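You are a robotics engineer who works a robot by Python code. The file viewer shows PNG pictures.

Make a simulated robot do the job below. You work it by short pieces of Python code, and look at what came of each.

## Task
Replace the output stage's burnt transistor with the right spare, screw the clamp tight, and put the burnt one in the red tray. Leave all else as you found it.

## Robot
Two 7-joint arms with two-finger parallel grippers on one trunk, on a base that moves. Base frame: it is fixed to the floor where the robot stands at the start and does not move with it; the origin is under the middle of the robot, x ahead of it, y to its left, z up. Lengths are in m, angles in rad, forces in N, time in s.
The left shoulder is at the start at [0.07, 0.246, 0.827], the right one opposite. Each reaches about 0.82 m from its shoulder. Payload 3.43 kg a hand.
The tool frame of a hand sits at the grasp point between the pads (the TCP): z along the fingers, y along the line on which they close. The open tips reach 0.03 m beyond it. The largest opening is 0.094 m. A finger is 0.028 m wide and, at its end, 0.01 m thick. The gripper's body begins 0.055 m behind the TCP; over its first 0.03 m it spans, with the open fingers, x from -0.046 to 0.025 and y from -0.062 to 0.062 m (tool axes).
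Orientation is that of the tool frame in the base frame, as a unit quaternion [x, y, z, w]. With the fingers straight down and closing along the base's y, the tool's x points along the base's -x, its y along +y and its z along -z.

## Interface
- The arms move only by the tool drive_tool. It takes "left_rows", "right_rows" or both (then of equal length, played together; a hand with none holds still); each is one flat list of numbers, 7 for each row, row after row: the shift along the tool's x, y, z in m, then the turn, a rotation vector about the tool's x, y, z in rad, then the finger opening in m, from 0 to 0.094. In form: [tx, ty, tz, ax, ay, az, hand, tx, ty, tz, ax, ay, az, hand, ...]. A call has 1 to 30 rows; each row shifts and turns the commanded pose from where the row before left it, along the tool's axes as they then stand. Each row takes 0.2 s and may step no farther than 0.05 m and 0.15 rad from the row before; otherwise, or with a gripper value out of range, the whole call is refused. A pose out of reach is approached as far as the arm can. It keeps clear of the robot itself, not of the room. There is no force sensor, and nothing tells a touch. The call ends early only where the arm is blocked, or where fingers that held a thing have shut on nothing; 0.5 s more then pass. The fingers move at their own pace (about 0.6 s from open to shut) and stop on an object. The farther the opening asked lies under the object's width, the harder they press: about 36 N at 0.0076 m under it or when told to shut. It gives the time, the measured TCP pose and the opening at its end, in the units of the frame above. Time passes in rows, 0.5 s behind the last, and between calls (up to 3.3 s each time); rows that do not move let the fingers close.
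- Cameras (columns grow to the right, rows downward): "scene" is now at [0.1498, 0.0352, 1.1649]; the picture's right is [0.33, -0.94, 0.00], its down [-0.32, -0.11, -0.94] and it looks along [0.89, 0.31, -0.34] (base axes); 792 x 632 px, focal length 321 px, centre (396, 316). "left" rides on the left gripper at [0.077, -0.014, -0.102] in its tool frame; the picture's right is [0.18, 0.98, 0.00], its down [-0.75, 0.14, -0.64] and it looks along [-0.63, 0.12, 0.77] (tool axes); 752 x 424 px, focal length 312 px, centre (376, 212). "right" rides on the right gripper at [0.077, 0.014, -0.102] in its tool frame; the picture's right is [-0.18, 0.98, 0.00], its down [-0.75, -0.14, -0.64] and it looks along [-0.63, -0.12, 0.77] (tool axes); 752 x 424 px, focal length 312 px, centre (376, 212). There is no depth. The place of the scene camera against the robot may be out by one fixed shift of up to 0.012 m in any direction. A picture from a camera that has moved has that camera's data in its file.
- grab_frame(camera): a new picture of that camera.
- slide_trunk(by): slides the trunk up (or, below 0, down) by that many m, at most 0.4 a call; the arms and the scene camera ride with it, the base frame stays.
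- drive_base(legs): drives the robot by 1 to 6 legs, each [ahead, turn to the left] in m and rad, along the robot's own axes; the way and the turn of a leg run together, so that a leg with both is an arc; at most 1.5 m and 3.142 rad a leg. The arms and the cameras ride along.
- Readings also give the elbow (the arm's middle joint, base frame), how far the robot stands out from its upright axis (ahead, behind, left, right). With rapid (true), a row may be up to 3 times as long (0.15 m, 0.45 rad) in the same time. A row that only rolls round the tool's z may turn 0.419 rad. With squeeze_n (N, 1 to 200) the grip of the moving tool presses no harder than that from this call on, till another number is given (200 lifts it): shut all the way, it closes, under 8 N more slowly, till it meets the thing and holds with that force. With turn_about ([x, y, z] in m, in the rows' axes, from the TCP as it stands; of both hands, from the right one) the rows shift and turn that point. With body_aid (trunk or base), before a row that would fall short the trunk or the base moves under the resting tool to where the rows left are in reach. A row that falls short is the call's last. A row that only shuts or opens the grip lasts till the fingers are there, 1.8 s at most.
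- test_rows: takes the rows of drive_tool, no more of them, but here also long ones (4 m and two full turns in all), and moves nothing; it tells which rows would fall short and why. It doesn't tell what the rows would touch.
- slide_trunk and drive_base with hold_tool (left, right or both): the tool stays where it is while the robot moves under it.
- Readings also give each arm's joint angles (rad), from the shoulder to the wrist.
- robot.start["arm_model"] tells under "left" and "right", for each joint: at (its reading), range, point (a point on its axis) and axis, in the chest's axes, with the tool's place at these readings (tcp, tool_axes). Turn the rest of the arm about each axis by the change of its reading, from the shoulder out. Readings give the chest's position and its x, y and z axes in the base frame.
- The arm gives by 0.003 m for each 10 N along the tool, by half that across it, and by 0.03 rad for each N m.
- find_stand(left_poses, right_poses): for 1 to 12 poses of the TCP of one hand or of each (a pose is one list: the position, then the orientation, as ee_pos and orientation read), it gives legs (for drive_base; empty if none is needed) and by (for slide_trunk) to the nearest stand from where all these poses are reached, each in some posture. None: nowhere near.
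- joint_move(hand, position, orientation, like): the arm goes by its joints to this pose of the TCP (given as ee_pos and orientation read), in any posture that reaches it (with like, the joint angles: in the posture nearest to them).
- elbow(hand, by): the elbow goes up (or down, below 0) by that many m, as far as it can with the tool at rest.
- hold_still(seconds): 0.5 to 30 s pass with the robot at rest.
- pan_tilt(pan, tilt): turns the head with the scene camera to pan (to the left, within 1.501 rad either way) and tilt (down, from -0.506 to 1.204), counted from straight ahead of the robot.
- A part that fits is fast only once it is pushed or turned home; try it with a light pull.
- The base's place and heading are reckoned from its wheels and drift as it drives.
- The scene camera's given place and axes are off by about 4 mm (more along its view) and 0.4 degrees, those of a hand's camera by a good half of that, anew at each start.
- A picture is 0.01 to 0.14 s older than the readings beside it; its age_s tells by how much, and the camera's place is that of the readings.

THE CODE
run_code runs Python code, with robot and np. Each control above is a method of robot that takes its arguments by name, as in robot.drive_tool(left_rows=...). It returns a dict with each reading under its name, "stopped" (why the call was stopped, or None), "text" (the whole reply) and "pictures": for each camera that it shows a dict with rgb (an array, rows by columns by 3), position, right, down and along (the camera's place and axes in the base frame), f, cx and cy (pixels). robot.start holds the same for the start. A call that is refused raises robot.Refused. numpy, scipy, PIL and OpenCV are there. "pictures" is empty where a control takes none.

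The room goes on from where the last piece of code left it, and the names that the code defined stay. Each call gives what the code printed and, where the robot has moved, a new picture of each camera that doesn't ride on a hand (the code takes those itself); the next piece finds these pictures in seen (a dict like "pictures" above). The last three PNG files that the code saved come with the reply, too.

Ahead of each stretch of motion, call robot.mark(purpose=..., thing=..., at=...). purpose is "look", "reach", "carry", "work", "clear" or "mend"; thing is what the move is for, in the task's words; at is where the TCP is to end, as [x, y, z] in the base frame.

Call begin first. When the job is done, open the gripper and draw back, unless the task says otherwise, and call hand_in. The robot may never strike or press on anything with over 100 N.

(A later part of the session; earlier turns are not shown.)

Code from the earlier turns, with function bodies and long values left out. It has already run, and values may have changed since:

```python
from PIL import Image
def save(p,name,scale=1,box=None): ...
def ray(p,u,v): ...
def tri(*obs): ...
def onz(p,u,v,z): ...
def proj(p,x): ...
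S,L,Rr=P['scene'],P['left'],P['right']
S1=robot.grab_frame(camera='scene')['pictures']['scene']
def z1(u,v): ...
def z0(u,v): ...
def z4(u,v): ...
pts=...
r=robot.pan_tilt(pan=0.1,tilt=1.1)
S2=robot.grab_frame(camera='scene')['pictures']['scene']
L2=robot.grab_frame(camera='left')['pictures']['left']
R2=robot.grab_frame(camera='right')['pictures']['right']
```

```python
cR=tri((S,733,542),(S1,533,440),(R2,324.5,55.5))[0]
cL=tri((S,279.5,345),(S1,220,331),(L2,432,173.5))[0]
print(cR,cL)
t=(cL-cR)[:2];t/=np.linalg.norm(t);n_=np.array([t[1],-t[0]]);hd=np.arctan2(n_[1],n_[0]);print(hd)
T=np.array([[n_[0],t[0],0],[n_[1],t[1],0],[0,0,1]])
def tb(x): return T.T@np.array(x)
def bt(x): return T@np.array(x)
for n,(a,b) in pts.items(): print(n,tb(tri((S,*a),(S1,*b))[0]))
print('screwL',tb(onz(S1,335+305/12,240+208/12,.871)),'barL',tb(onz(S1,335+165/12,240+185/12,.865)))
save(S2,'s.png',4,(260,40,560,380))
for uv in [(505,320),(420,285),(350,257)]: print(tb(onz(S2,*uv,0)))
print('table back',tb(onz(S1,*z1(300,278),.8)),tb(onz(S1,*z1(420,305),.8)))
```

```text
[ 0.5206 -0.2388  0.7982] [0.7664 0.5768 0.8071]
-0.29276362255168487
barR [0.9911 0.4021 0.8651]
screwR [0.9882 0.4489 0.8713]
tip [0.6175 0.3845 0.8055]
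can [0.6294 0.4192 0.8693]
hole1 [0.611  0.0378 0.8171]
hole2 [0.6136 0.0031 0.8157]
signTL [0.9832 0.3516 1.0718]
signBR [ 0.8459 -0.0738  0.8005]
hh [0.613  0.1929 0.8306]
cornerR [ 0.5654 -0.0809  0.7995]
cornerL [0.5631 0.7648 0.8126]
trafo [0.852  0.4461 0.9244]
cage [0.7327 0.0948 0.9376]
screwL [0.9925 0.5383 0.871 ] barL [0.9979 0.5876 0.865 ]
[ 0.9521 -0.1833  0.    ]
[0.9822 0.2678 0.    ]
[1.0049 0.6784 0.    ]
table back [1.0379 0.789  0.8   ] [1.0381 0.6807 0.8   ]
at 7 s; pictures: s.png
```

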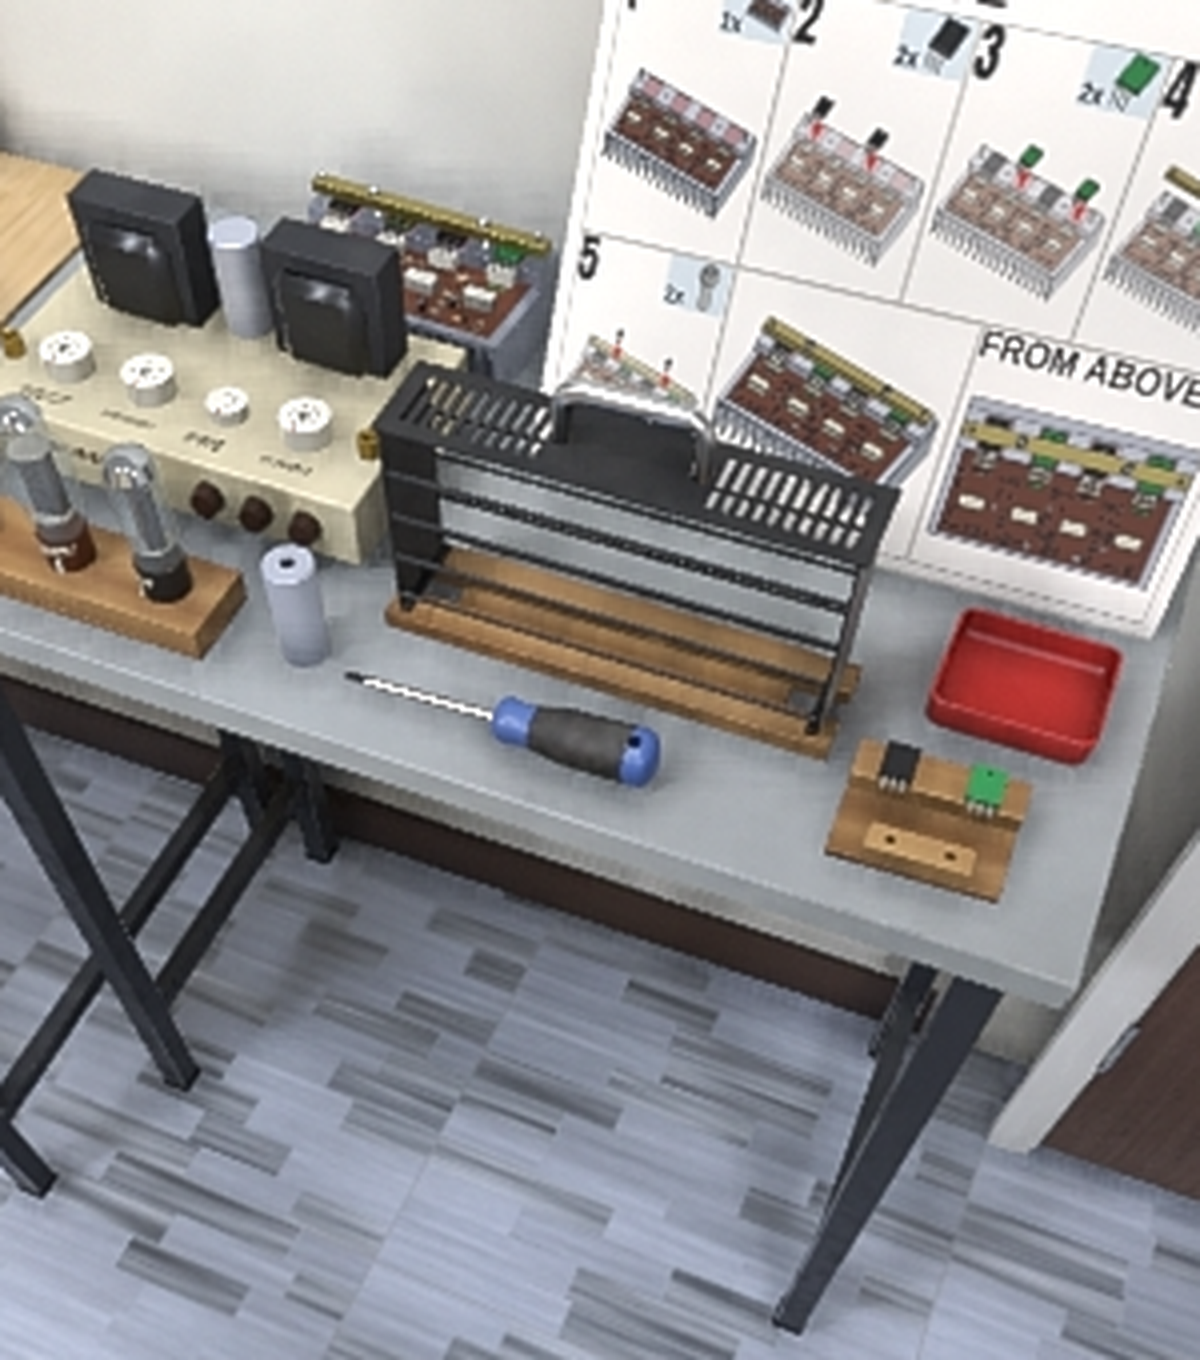

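```python
def z2(u,v): return (260+u/4,40+v/4)
for uv in [(340,800),(600,905),(870,1016),(1030,1068),(10,680),(200,752),(322,860),(180,1092),(788,1333)]: print(uv,tb(onz(S2,*z2(*uv),0)))
from scipy.spatial.transform import Rotation as Rot, Slerp
from scipy.optimize import least_squares
AM=robot.start['arm_model']
def fk(h,q,full=False):
    m=AM[h];R=np.eye(3);p=np.zeros(3);ps=[]
    for i in range(7):
        ax=np.array(m['axis'][i]);ax=ax/np.linalg.norm(ax);pt=np.array(m['point'][i])
        ps.append(R@pt+p)
        a=q[i]-m['at'][i];K=np.array([[0,-ax[2],ax[1]],[ax[2],0,-ax[0]],[-ax[1],ax[0],0]])
        Ri=np.eye(3)+np.sin(a)*K+(1-np.cos(a))*K@K
        p=p+R@(pt-Ri@pt);R=R@Ri
    tcp=R@np.array(m['tcp'])+p;Rt=R@np.array(m['tool_axes']).T
    return (tcp,Rt,ps) if full else (tcp,Rt)
for h in AM:
    pt=np.array(AM[h]['point']);print(np.linalg.norm(pt[3]-pt[1]),np.linalg.norm(pt[5]-pt[3]))
    for q4 in [0.035,0.2,0.5,1,1.5,2,2.5]:
        q=list(AM[h]['at']);q[3]=q4;ps=fk(h,q,True)[2];print(q4,np.linalg.norm(ps[5]-ps[1]))
    ax=np.array(AM[h]['axis']);print([round(float(ax[i]@ax[i+1]),3) for i in range(6)])
```

```text
(340, 800) [1.0993 0.7557 0.    ]
(600, 905) [1.0719 0.3579 0.    ]
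(870, 1016) [ 1.043  -0.0197  0.    ]
(1030, 1068) [ 1.0463 -0.2233  0.    ]
(10, 680) [1.1157 1.3038 0.    ]
(200, 752) [1.1013 0.9782 0.    ]
(322, 860) [0.9973 0.7317 0.    ]
(180, 1092) [0.6148 0.7318 0.    ]
(788, 1333) [ 0.6088 -0.0487  0.    ]
0.2910388290245822 0.33581287944329946
0.035 0.62496704948586
0.2 0.6268447086630514
0.5 0.6194005433654017
1 0.5764754170872015
1.5 0.4979706744823758
2 0.38892325256858906
2.5 0.2566364249725716
[-0.0, -0.0, -0.0, 0.0, 0.5, 0.5]
0.29104695497462263 0.3357770837922087
0.035 0.6249481641601422
0.2 0.6268164967847194
0.5 0.6193558029567818
1 0.5764052282670631
1.5 0.4978789618106878
2 0.38881510415582055
2.5 0.2565175041929048
[0.0, 0.0, 0.0, 0.0, 0.5, 0.5]
at 7 s; pictures: none, as the robot has not moved
```

```python
print('wood leg',tb(onz(S2,269,338,0)),tb(onz(S1,254,488,0)),tb(onz(S,264,584,0)),tb(onz(L2,433,46,0)))
print('grey leg',tb(onz(S1,297,456,0)),tb(onz(S,326,552,0)),tb(onz(L2,393,78,0)))
print('wood corner',tb(tri((S,203,374),(S1,162,376),(L2,484,106))[0]))
def Rz(a): return Rot.from_rotvec([0,0,a]).as_matrix()
def Rx(a): return Rot.from_rotvec([a,0,0]).as_matrix()
def Ry(a): return Rot.from_rotvec([0,a,0]).as_matrix()
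DOWN=np.diag([-1.,1,-1])
def ik(h,p,R,q0,w=1e-3):
    rg=np.array(AM[h]['range'])
    def f(q):
        a,b=fk(h,q);return np.r_[a-p,0.2*Rot.from_matrix(b@R.T).as_rotvec(),w*(q-q0)]
    s=least_squares(f,np.clip(q0,rg[:,0]+1e-3,rg[:,1]-1e-3),bounds=(rg[:,0],rg[:,1]),max_nfev=60)
    return s.x,np.linalg.norm(s.fun[:6])
def pose(p,R): return list(map(float,p))+list(map(float,Rot.from_matrix(R).as_quat()))
def rel(st,p,R):
    M=Rz(-st[2]);return M@(np.array(p)-[st[0],st[1],0]),M@R
for st in [(0.30,0.495,0),(0.30,0.495,-0.2),(0.33,0.495,-0.3),(0.41,0.495,0),(0.25,0.495,0)]:
    for yaw,tilt in [(-np.pi/2,0),(np.pi/2,0),(np.pi/2,-0.35),(np.pi/2,-0.6)]:
        p,R=rel(st,[0.613,0.276,0.834],Rx(tilt)@Rz(yaw)@DOWN)
        r=robot.find_stand(left_poses=[pose(p,R)])
        print(st,round(yaw,2),tilt,r['text'][:150].replace('\n',' | '))
```

```text
wood leg [0.4336 0.8219 0.    ] [ 0.4337  0.8232 -0.    ] [0.4304 0.8214 0.    ] [0.4217 0.8169 0.    ]
grey leg [0.6184 0.7384 0.    ] [0.617  0.7357 0.    ] [0.6106 0.7314 0.    ]
wood corner [0.3807 0.7749 0.8104]
(0.3, 0.495, 0) -1.57 0 legs: [[0.0, -1.571], [0.075, 0.0], [0.0, 1.571]] | by: 0.0
(0.3, 0.495, 0) 1.57 0 legs: [[0.0, -1.571], [0.075, 0.0], [0.0, 1.571]] | by: 0.0
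(0.3, 0.495, 0) 1.57 -0.35 legs: [] | by: 0.0
(0.3, 0.495, 0) 1.57 -0.6 legs: [] | by: 0.0
(0.3, 0.495, -0.2) -1.57 0 legs: [] | by: 0.0
(0.3, 0.495, -0.2) 1.57 0 legs: [] | by: 0.0
(0.3, 0.495, -0.2) 1.57 -0.35 legs: [] | by: 0.0
(0.3, 0.495, -0.2) 1.57 -0.6 legs: [] | by: 0.0
(0.33, 0.495, -0.3) -1.57 0 legs: [] | by: 0.0
(0.33, 0.495, -0.3) 1.57 0 legs: [] | by: 0.0
(0.33, 0.495, -0.3) 1.57 -0.35 legs: [] | by: 0.0
(0.33, 0.495, -0.3) 1.57 -0.6 legs: [] | by: 0.0
(0.41, 0.495, 0) -1.57 0 legs: [[0.0, -1.571], [0.075, 0.0], [0.0, 1.571]] | by: 0.0
(0.41, 0.495, 0) 1.57 0 legs: [[0.0, -1.571], [0.075, 0.0], [0.0, 1.571]] | by: 0.0
(0.41, 0.495, 0) 1.57 -0.35 legs: [] | by: 0.0
(0.41, 0.495, 0) 1.57 -0.6 legs: [] | by: 0.0
(0.25, 0.495, 0) -1.57 0 legs: [[0.0, -1.571], [0.075, 0.0], [0.0, 1.571]] | by: 0.0
(0.25, 0.495, 0) 1.57 0 legs: [[0.0, -1.571], [0.075, 0.0], [0.0, 1.571]] | by: 0.0
(0.25, 0.495, 0) 1.57 -0.35 legs: [] | by: -0.1
(0.25, 0.495, 0) 1.57 -0.6 legs: [] | by: 0.0
at 7 s; pictures: scene
```

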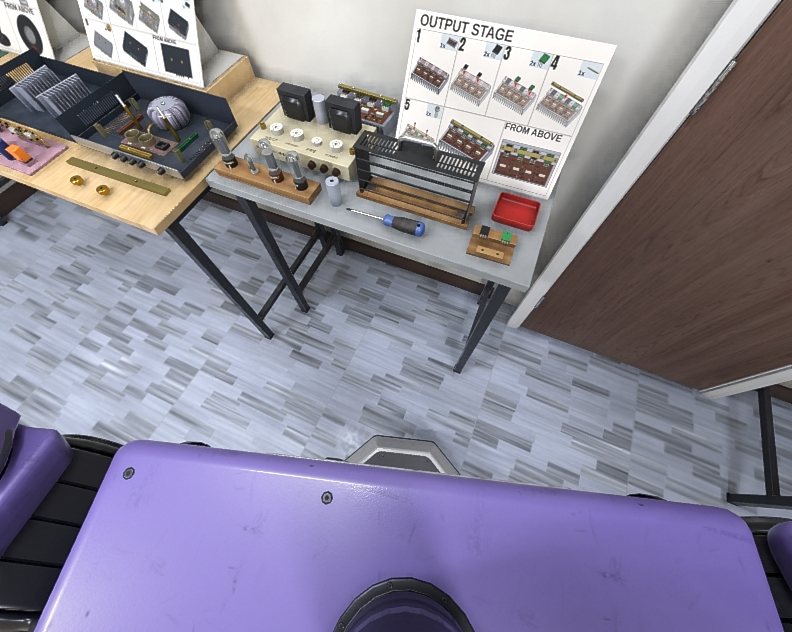

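```python
g=bt([0.30,0.495,0]);d=np.arctan2(g[1],g[0])
legs=[[0,float(d+0.006)],[float(np.hypot(g[0],g[1])),0],[0,float(hd-d)]]
print(legs)
robot.mark(purpose="reach",thing="screwdriver",at=list(map(float,bt([0.30+0.463,0.495+0.385,1.345]))))
r=robot.drive_base(legs=legs)
print(r['text'])
S3=robot.grab_frame(camera='scene')['pictures']['scene']
print({k:v for k,v in S3.items() if k!='rgb'})
c=proj(S3,bt([0.97,0.49,0.86]));print(c)
save(S3,'s.png',10,(int(c[0])-70,int(c[1])-45,int(c[0])+70,int(c[1])+55))
```

```text
[[0, 0.7391687887916681], [0.5788134414472421, 0], [0, -1.025932411343353]]
time: 14.8
left_ee_pos: [0.9836, 0.6367, 1.3458]
left_orientation: [0.138, 0.99, 0.0, -0.001]
left_width: 0.0942
left_joint angles: [2.878, 0.119, -0.272, 0.944, 0.915, -2.464, 0.649]
left_elbow: [0.6779, 0.6217, 1.3979]
right_ee_pos: [0.8519, 0.1408, 1.3152]
right_orientation: [0.138, 0.99, 0.0, 0.0]
right_width: 0.0941
right_joint angles: [2.896, -0.035, 0.328, 1.096, 0.766, -2.26, 1.131]
right_elbow: [0.5329, 0.1304, 1.4025]
trunk travel left (down, up): [-0.707, 0.133]
robot x, y, heading: [0.4321, 0.3935, -0.278]
stands out: [0.53, 0.272, 0.445, 0.309]
chest position: [0.4333, 0.3937, 1.1269]
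chest axes: [[0.962, -0.273, 0.0], [0.273, 0.962, -0.0005], [0.0002, 0.0005, 1.0]]
head pan, tilt: [0.099, 1.1]
{'position': array([0.5502, 0.3685, 1.396 ]), 'right': array([-0.176 , -0.9844,  0.0005]), 'down': array([-0.8769,  0.1565, -0.4544]), 'along': array([ 0.4472, -0.0804, -0.8908]), 'f': 321.2, 'cx': 396.0, 'cy': 316.0, 'age_s': 0.039}
[433.5634 209.3904]
at 15 s; pictures: scene, s.png
```

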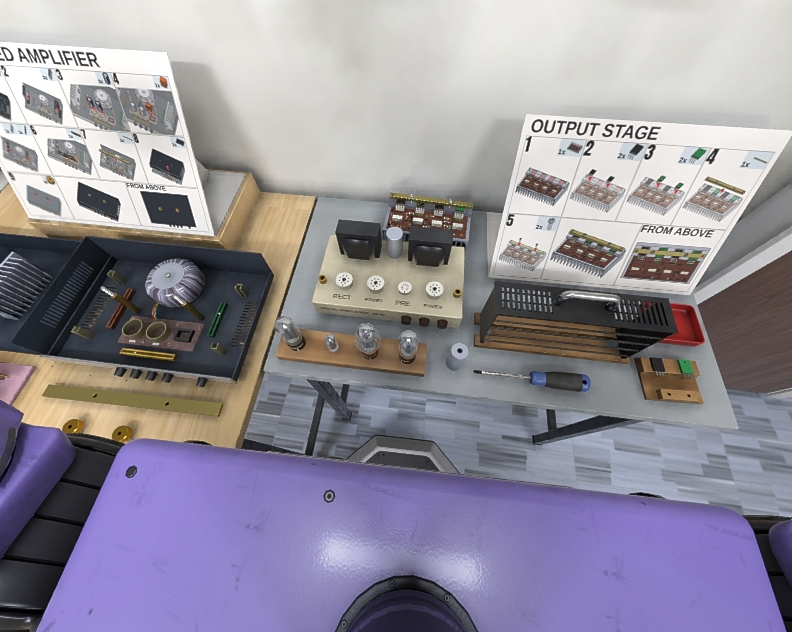

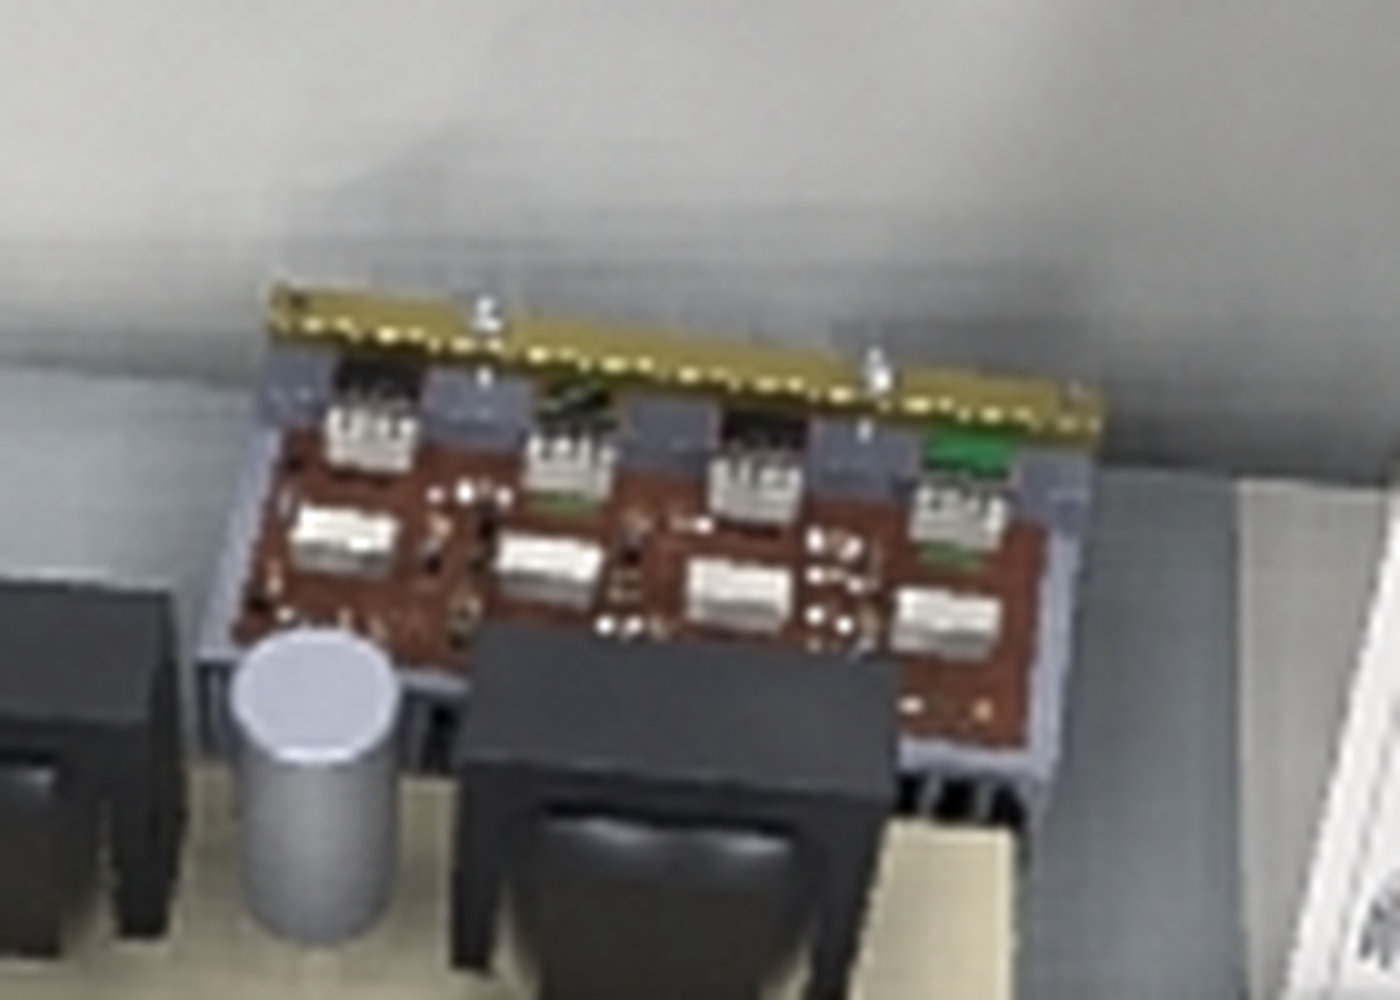

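```python
L3=robot.grab_frame(camera='left')['pictures']['left']
R3=robot.grab_frame(camera='right')['pictures']['right']
save(L3,'l.png',2);save(R3,'r.png',2)
save(S3,'s.png',6,(440,320,720,430))
```

```text
at 15 s; pictures: l.png, r.png, s.png
```

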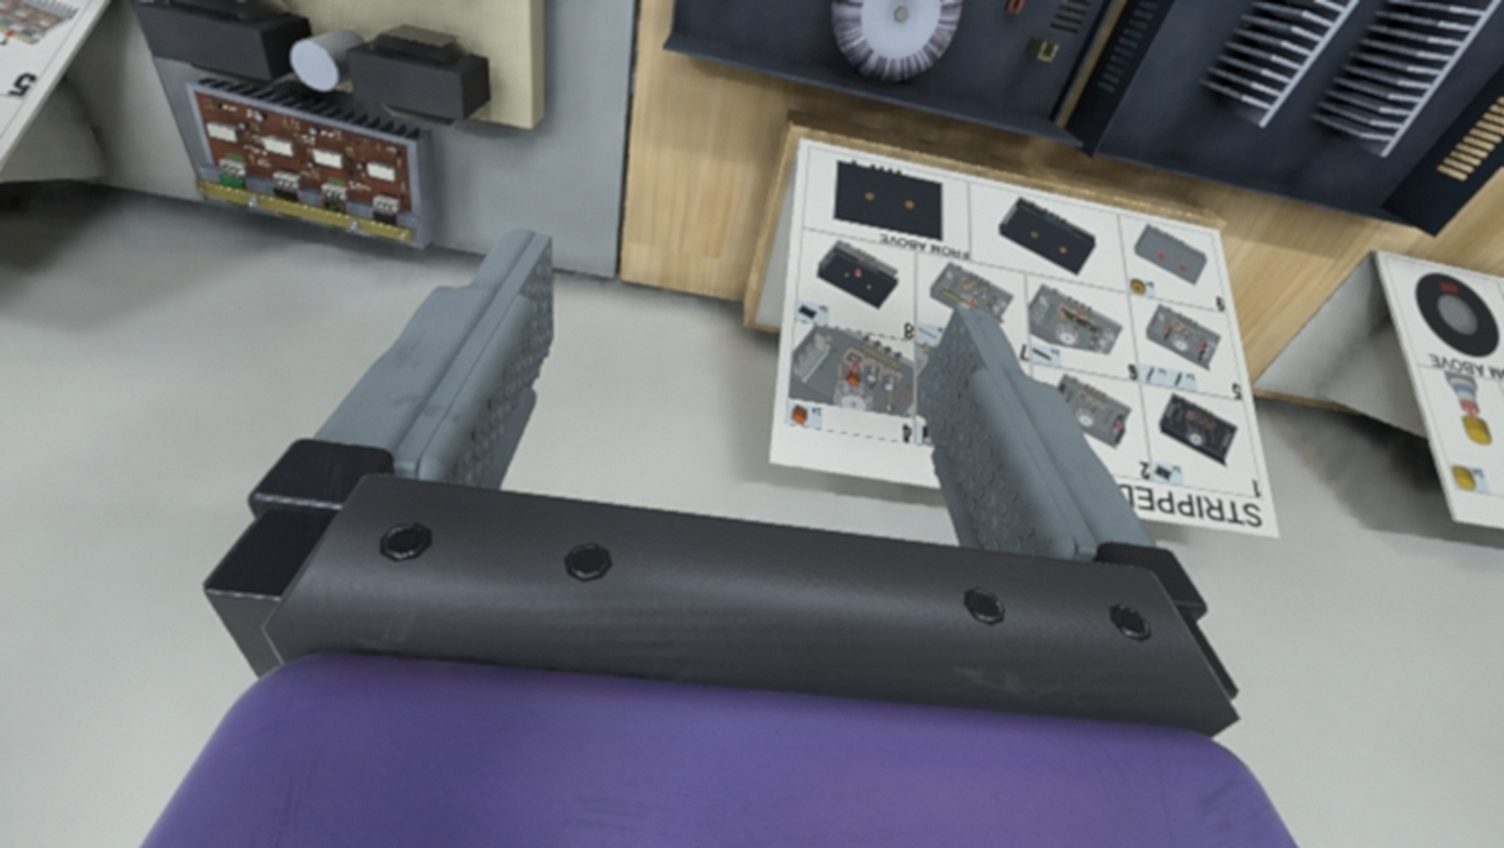

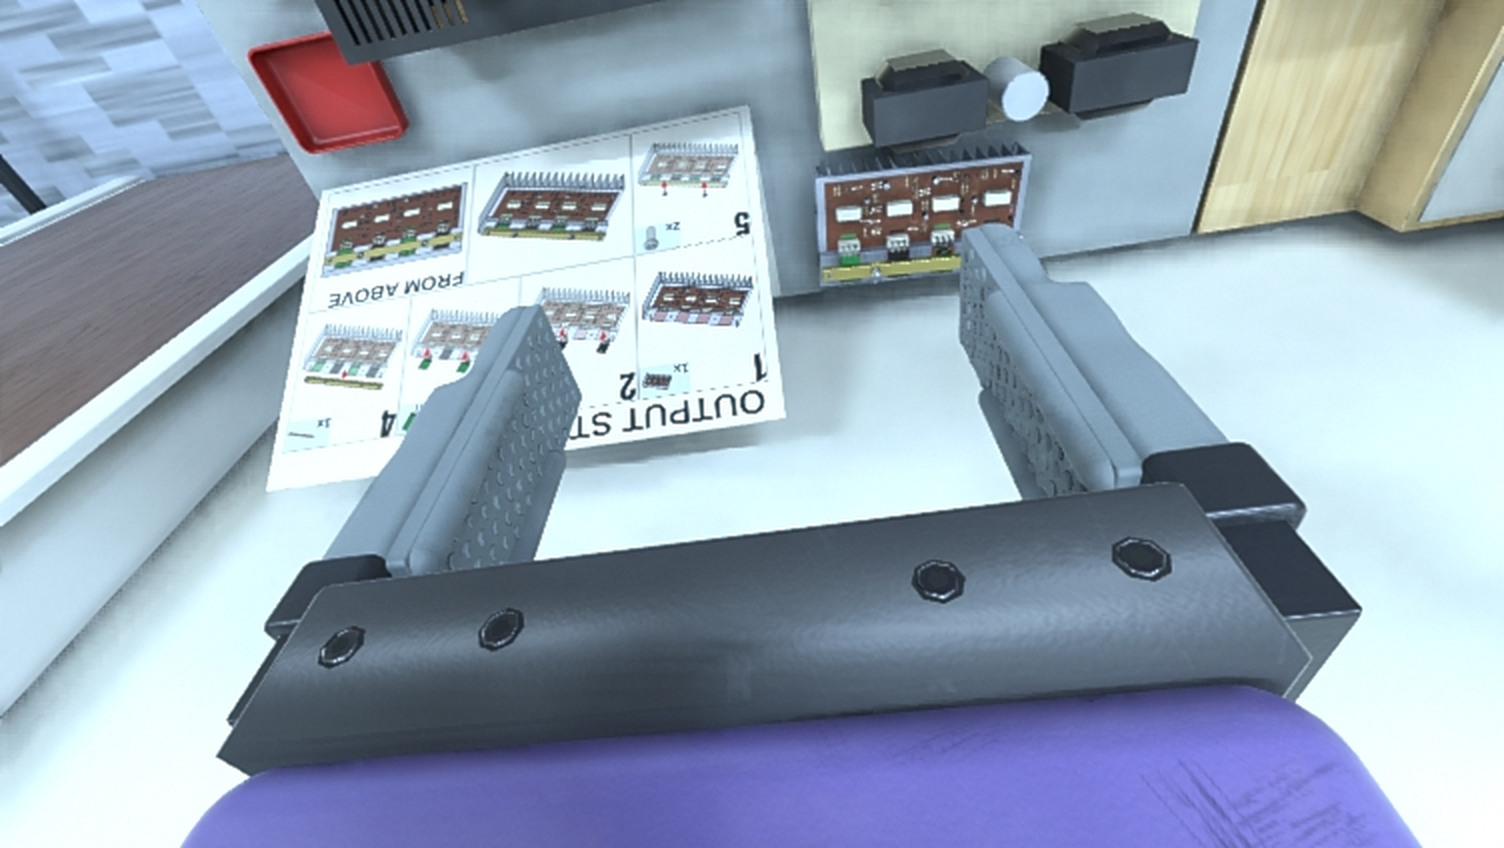

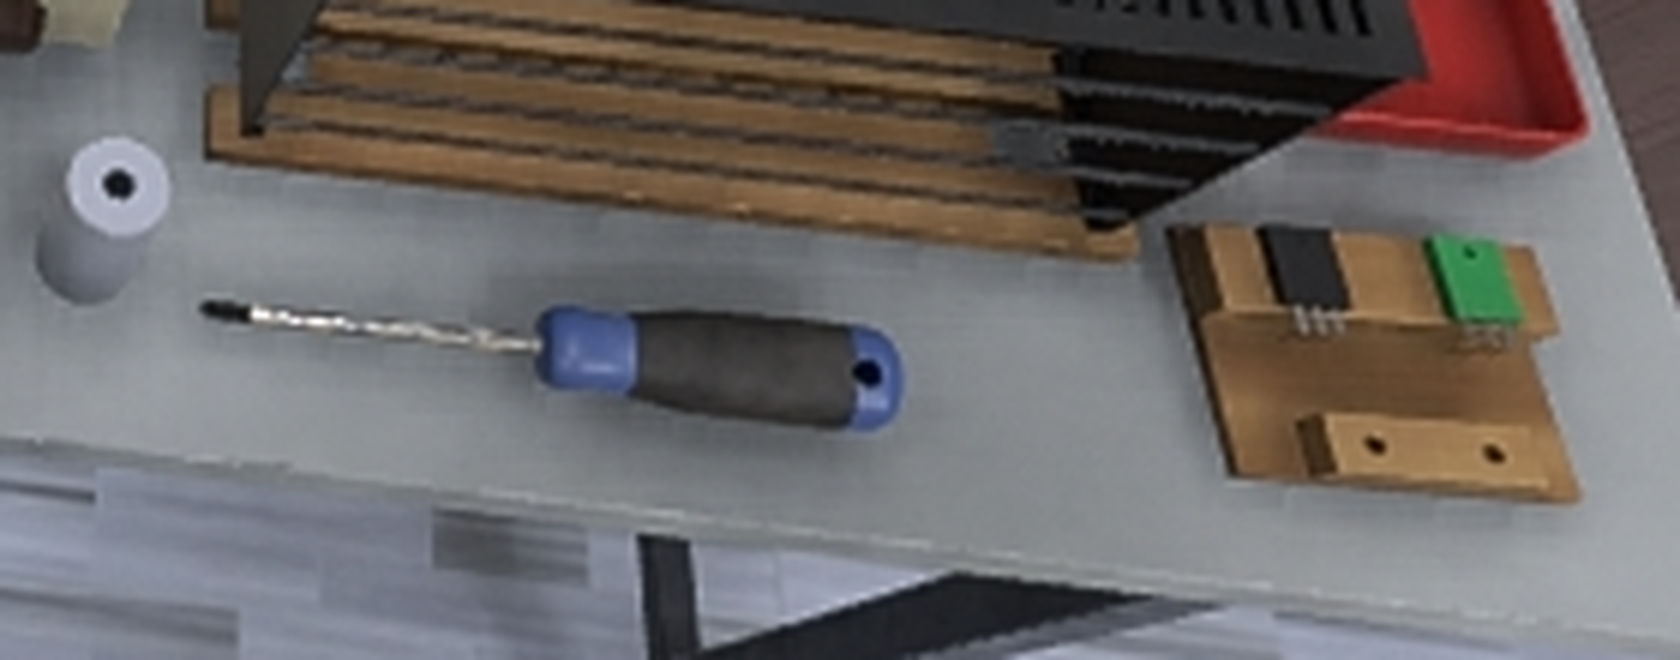

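```python
import cv2
from PIL import ImageDraw
def ortho(p,z,a0,a1,b0,b1,res,grid=None):
    A=np.arange(a1,a0,-res);B=np.arange(b1,b0,-res)
    BB,AA=np.meshgrid(B,A);X=np.stack([AA,BB,np.full_like(AA,z)],-1)@T.T-p['position']
    Z=X@p['along'];u=p['cx']+p['f']*(X@p['right'])/Z-0.5;v=p['cy']+p['f']*(X@p['down'])/Z-0.5
    im=Image.fromarray(cv2.remap(p['rgb'],u.astype('f4'),v.astype('f4'),cv2.INTER_CUBIC))
    if grid:
        d=ImageDraw.Draw(im,'RGBA')
        for a in np.arange(np.ceil(a0/grid)*grid,a1,grid):
            y=(a1-a)/res;d.line([0,y,im.width,y],fill=(255,0,0,90));d.text((2,y),'%.3f'%a,fill=(255,255,0,255))
        for b in np.arange(np.ceil(b0/grid)*grid,b1,grid):
            x=(b1-b)/res;d.line([x,0,x,im.height],fill=(255,0,0,90));d.text((x+2,2),'%.3f'%b,fill=(255,255,0,255))
    return im
def vstack(ims):
    o=Image.new('RGB',(max(i.width for i in ims),sum(i.height+4 for i in ims)));y=0
    for i in ims:o.paste(i,(0,y));y+=i.height+4
    return o
def hstack(ims):
    o=Image.new('RGB',(sum(i.width+4 for i in ims),max(i.height for i in ims)));y=0
    for i in ims:o.paste(i,(y,0));y+=i.width+4
    return o
vstack([ortho(p,0,0.9,1.25,-0.4,1.4,0.0012,0.05) for p in (S,S1,S2,L)]).save('s.png')
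vstack([ortho(p,0.865,0.88,1.04,0.35,0.65,0.0004,0.02) for p in (S3,L3,R3)]).save('s2.png')
vstack([ortho(p,0.816,0.55,0.72,-0.1,0.46,0.0004,0.02) for p in (S3,S2,R2)]).save('s3.png')
```

```text
at 15 s; pictures: s.png, s2.png, s3.png
```

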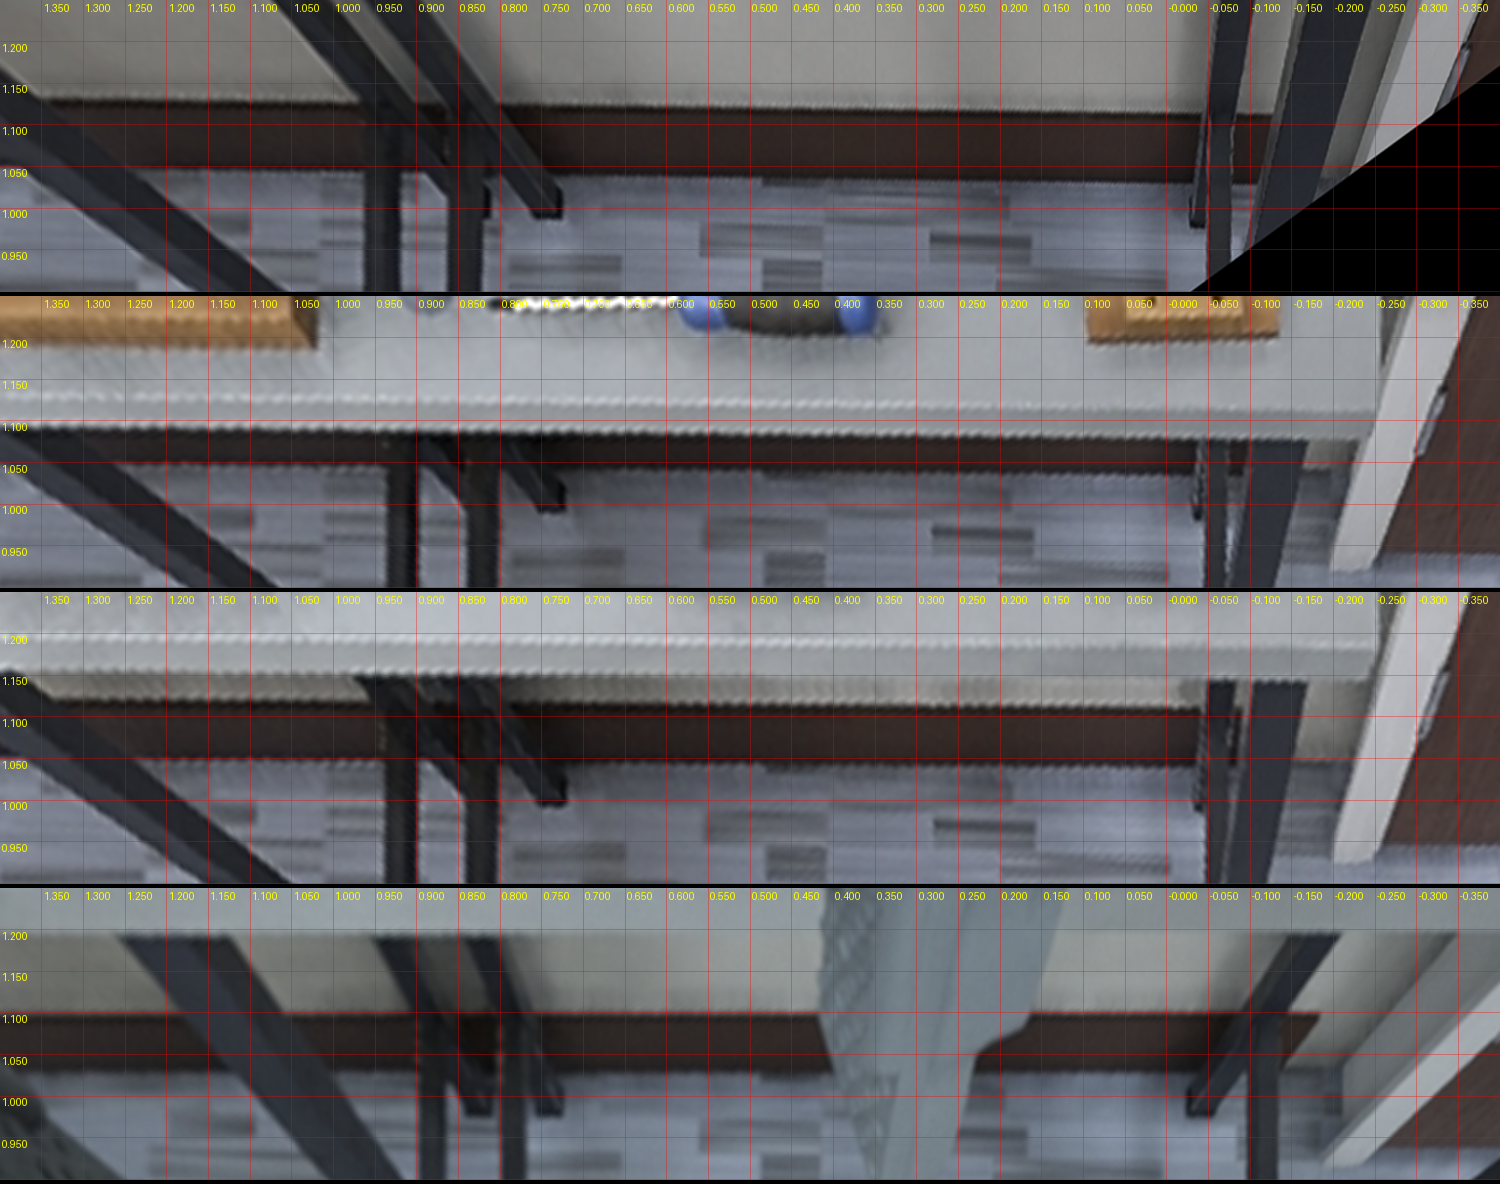

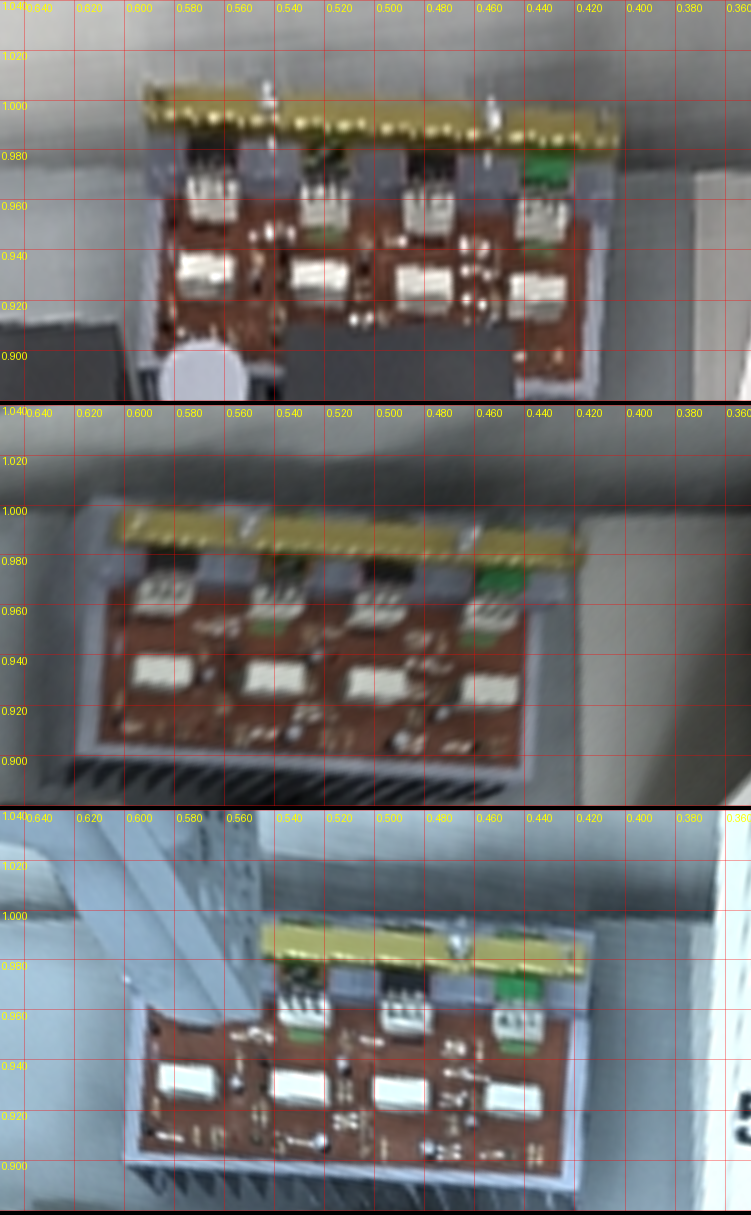

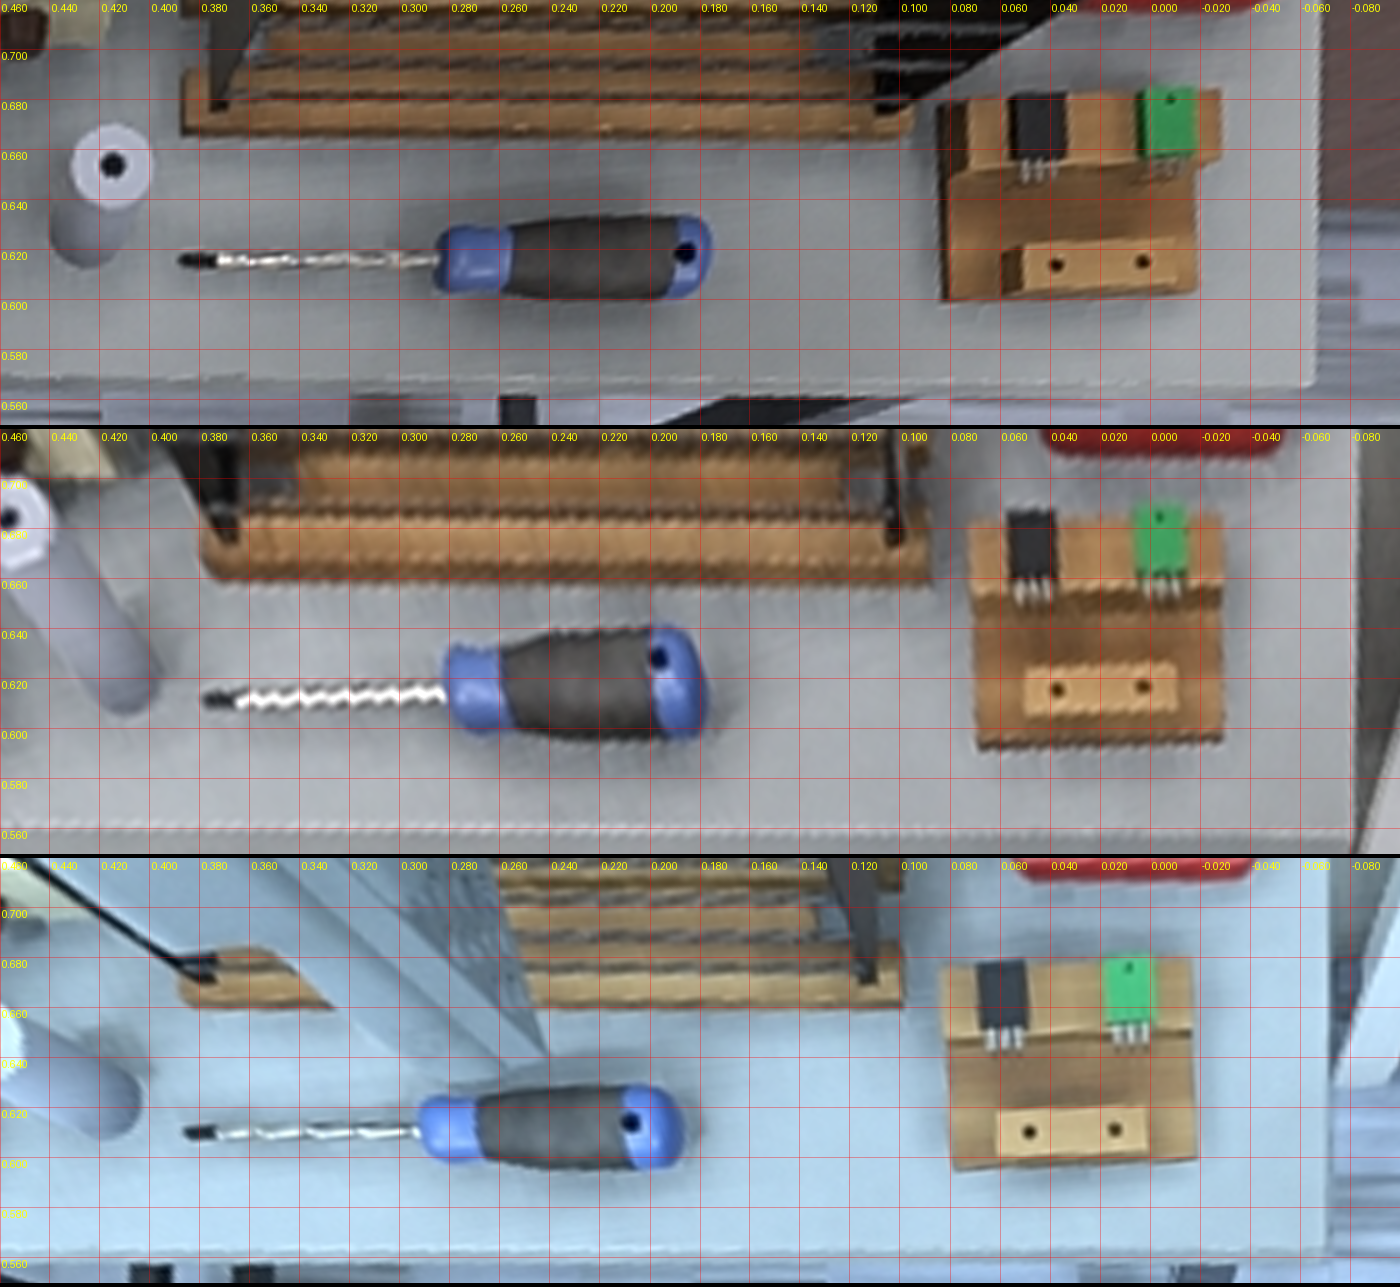

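```python
def wallim(p,a,b0,b1,z0_,z1_,res):
    B=np.arange(b1,b0,-res);Zz=np.arange(z1_,z0_,-res)
    BB,ZZ=np.meshgrid(B,Zz);X=np.stack([np.full_like(BB,a),BB,ZZ],-1)@T.T-p['position']
    Z=X@p['along'];u=p['cx']+p['f']*(X@p['right'])/Z-0.5;v=p['cy']+p['f']*(X@p['down'])/Z-0.5
    return cv2.remap(p['rgb'],u.astype('f4'),v.astype('f4'),cv2.INTER_LINEAR)
def hp(im,s1=1.5,s2=12):
    g=im[...,0].astype('f4');return cv2.GaussianBlur(g,(0,0),s1)-cv2.GaussianBlur(g,(0,0),s2)
vstack([Image.fromarray(np.clip(128+hp(wallim(p,1.04,0,1.1,0.78,1.3,0.002))*20,0,255).astype('u1')).convert('RGB') for p in (S3,S1,L3,R3)]).save('s.png')
vstack([ortho(p,0.8,0.96,1.08,0.3,0.9,0.0005,0.02) for p in (S3,L3,R3)]).save('s2.png')
hstack([Image.fromarray(S1['rgb']).crop((490,0,750,250)).resize((780,750),Image.LANCZOS),Image.fromarray(S['rgb']).crop((100,60,300,340)).resize((600,840),Image.LANCZOS)]).save('s3.png')
```

```text
at 15 s; pictures: s.png, s2.png, s3.png
```

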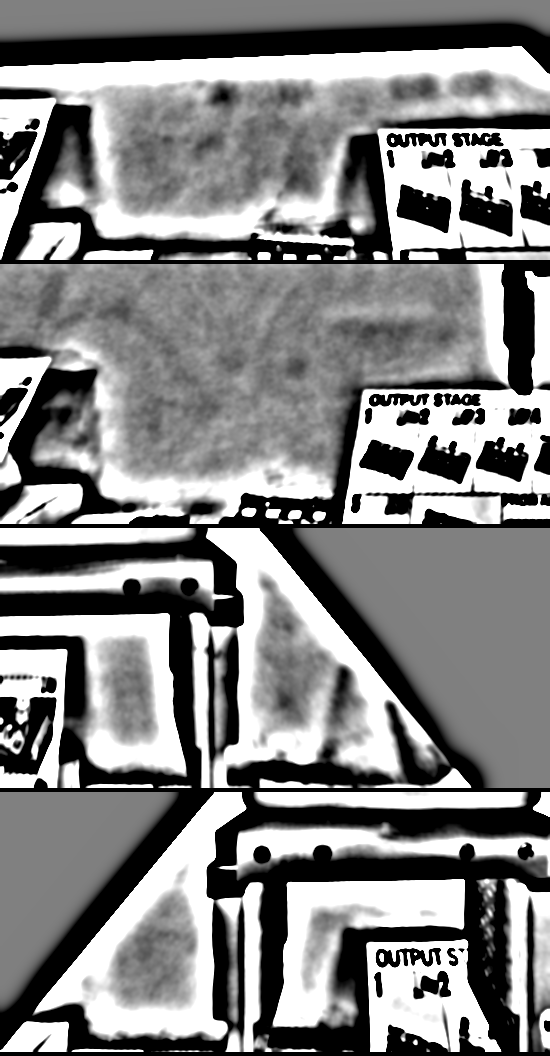

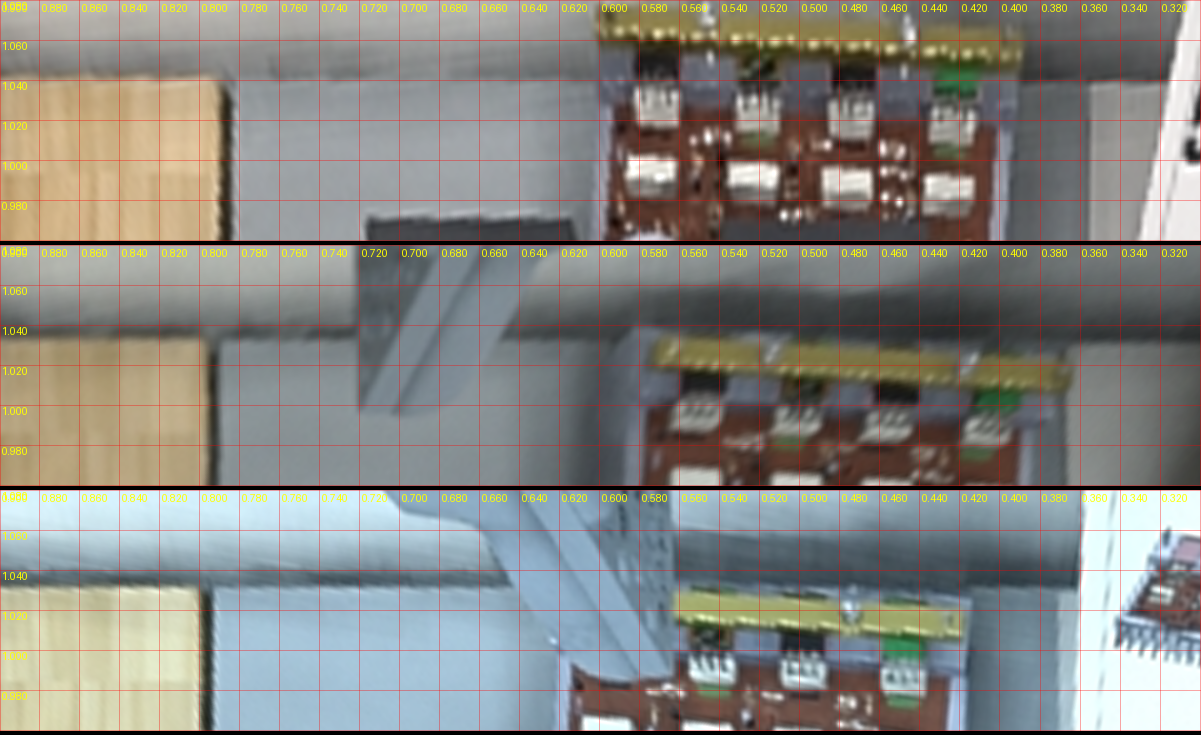

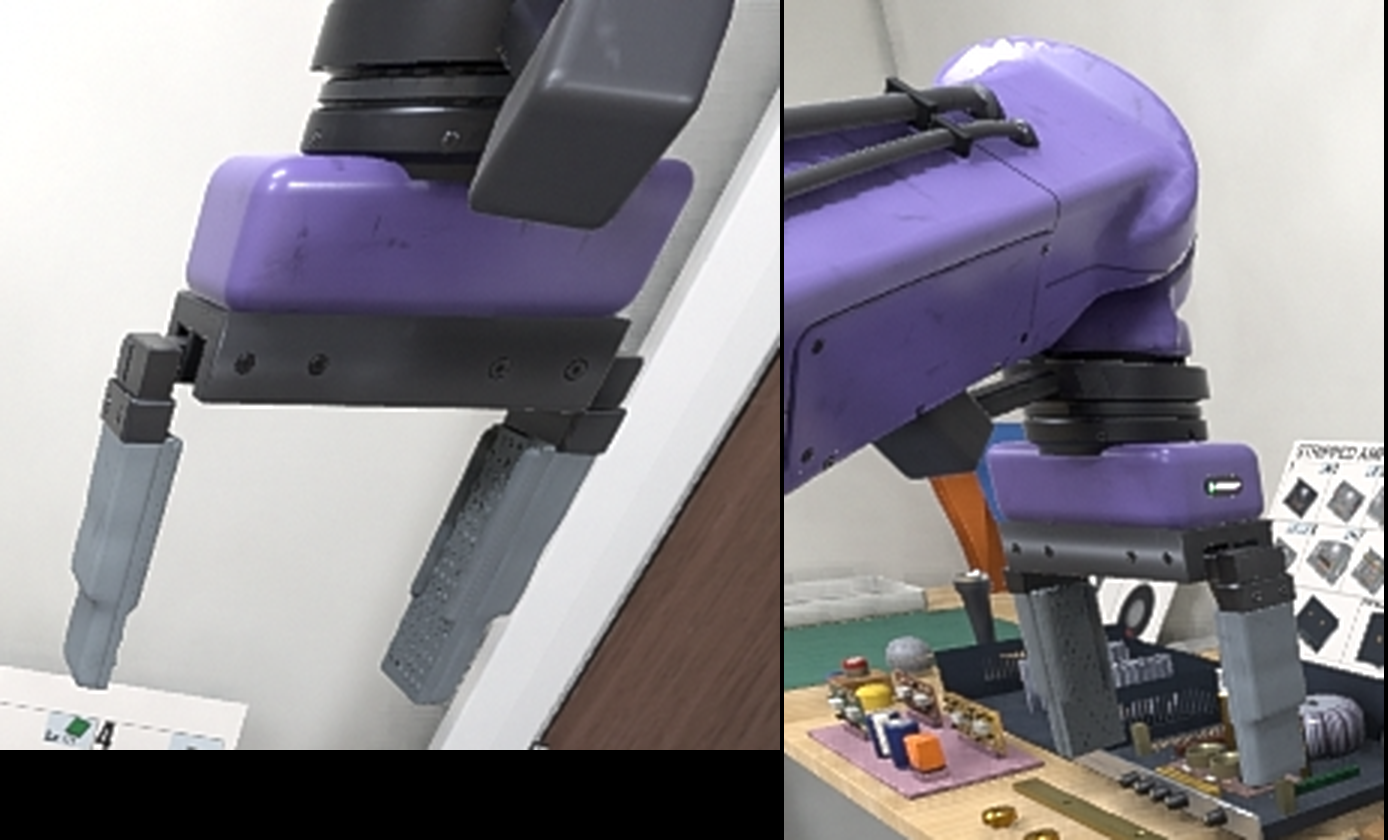

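```python
from scipy.interpolate import CubicSpline, PchipInterpolator
from scipy.spatial.transform import RotationSpline
last=r if 'left_ee_pos' in r else None
last=robot.grab_frame(camera='left'); print(last.keys())
print(last['text'])
```

```text
dict_keys(['stopped', 'text', 'taken', 'pictures'])
taken
at 15 s; pictures: none, as the robot has not moved
```

```python
def camR(p):
    M=np.array([p['right'],p['down'],p['along']]).T;U,_,V=np.linalg.svd(M);return U@V
# nominal camera-in-tool from first pictures
CT={}
for h,pp,ee in (('left',L2,[0.4627,0.3829,1.3454]),('right',R2,[0.4716,-0.1286,1.3155])):
    CT[h]=(DOWN.T@(pp['position']-np.array(ee)),DOWN.T@camR(pp));print(h,CT[h])
for h,pp in (('left',L),('right',Rr)):
    print(h,DOWN.T@(pp['position']-np.array(robot.start[h+'_ee_pos'])),DOWN.T@camR(pp))
for i in range(3):
    p=robot.grab_frame(camera='left')['pictures']['left'];print(p['position'],p['along'],np.abs(p['rgb'].astype(int)-L3['rgb']).mean())
```

```text
left (array([ 0.0785, -0.0149, -0.1014]), array([[ 0.1843, -0.7542, -0.6302],
       [ 0.9829,  0.1405,  0.1192],
       [-0.0014, -0.6414,  0.7672]]))
right (array([ 0.076 ,  0.0147, -0.1021]), array([[-0.1837, -0.7523, -0.6327],
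       [ 0.983 , -0.1403, -0.1186],
       [ 0.0005, -0.6437,  0.7653]]))
left [ 0.0783 -0.0141 -0.1034] [[ 0.1854 -0.754  -0.6302]
 [ 0.9827  0.1426  0.1185]
 [ 0.0005 -0.6412  0.7673]]
right [ 0.0768  0.0165 -0.1024] [[-0.1846 -0.7529 -0.6317]
 [ 0.9828 -0.142  -0.1181]
 [-0.0008 -0.6427  0.7661]]
[0.9061 0.6438 1.4475] [ 0.6386 -0.0588 -0.7673] 2.7458475511842635
[0.9061 0.6438 1.4475] [ 0.6386 -0.0588 -0.7673] 7.451504583166065
[0.9061 0.6438 1.4475] [ 0.6386 -0.0588 -0.7673] 15.75976431821223
at 15 s; pictures: none, as the robot has not moved
```

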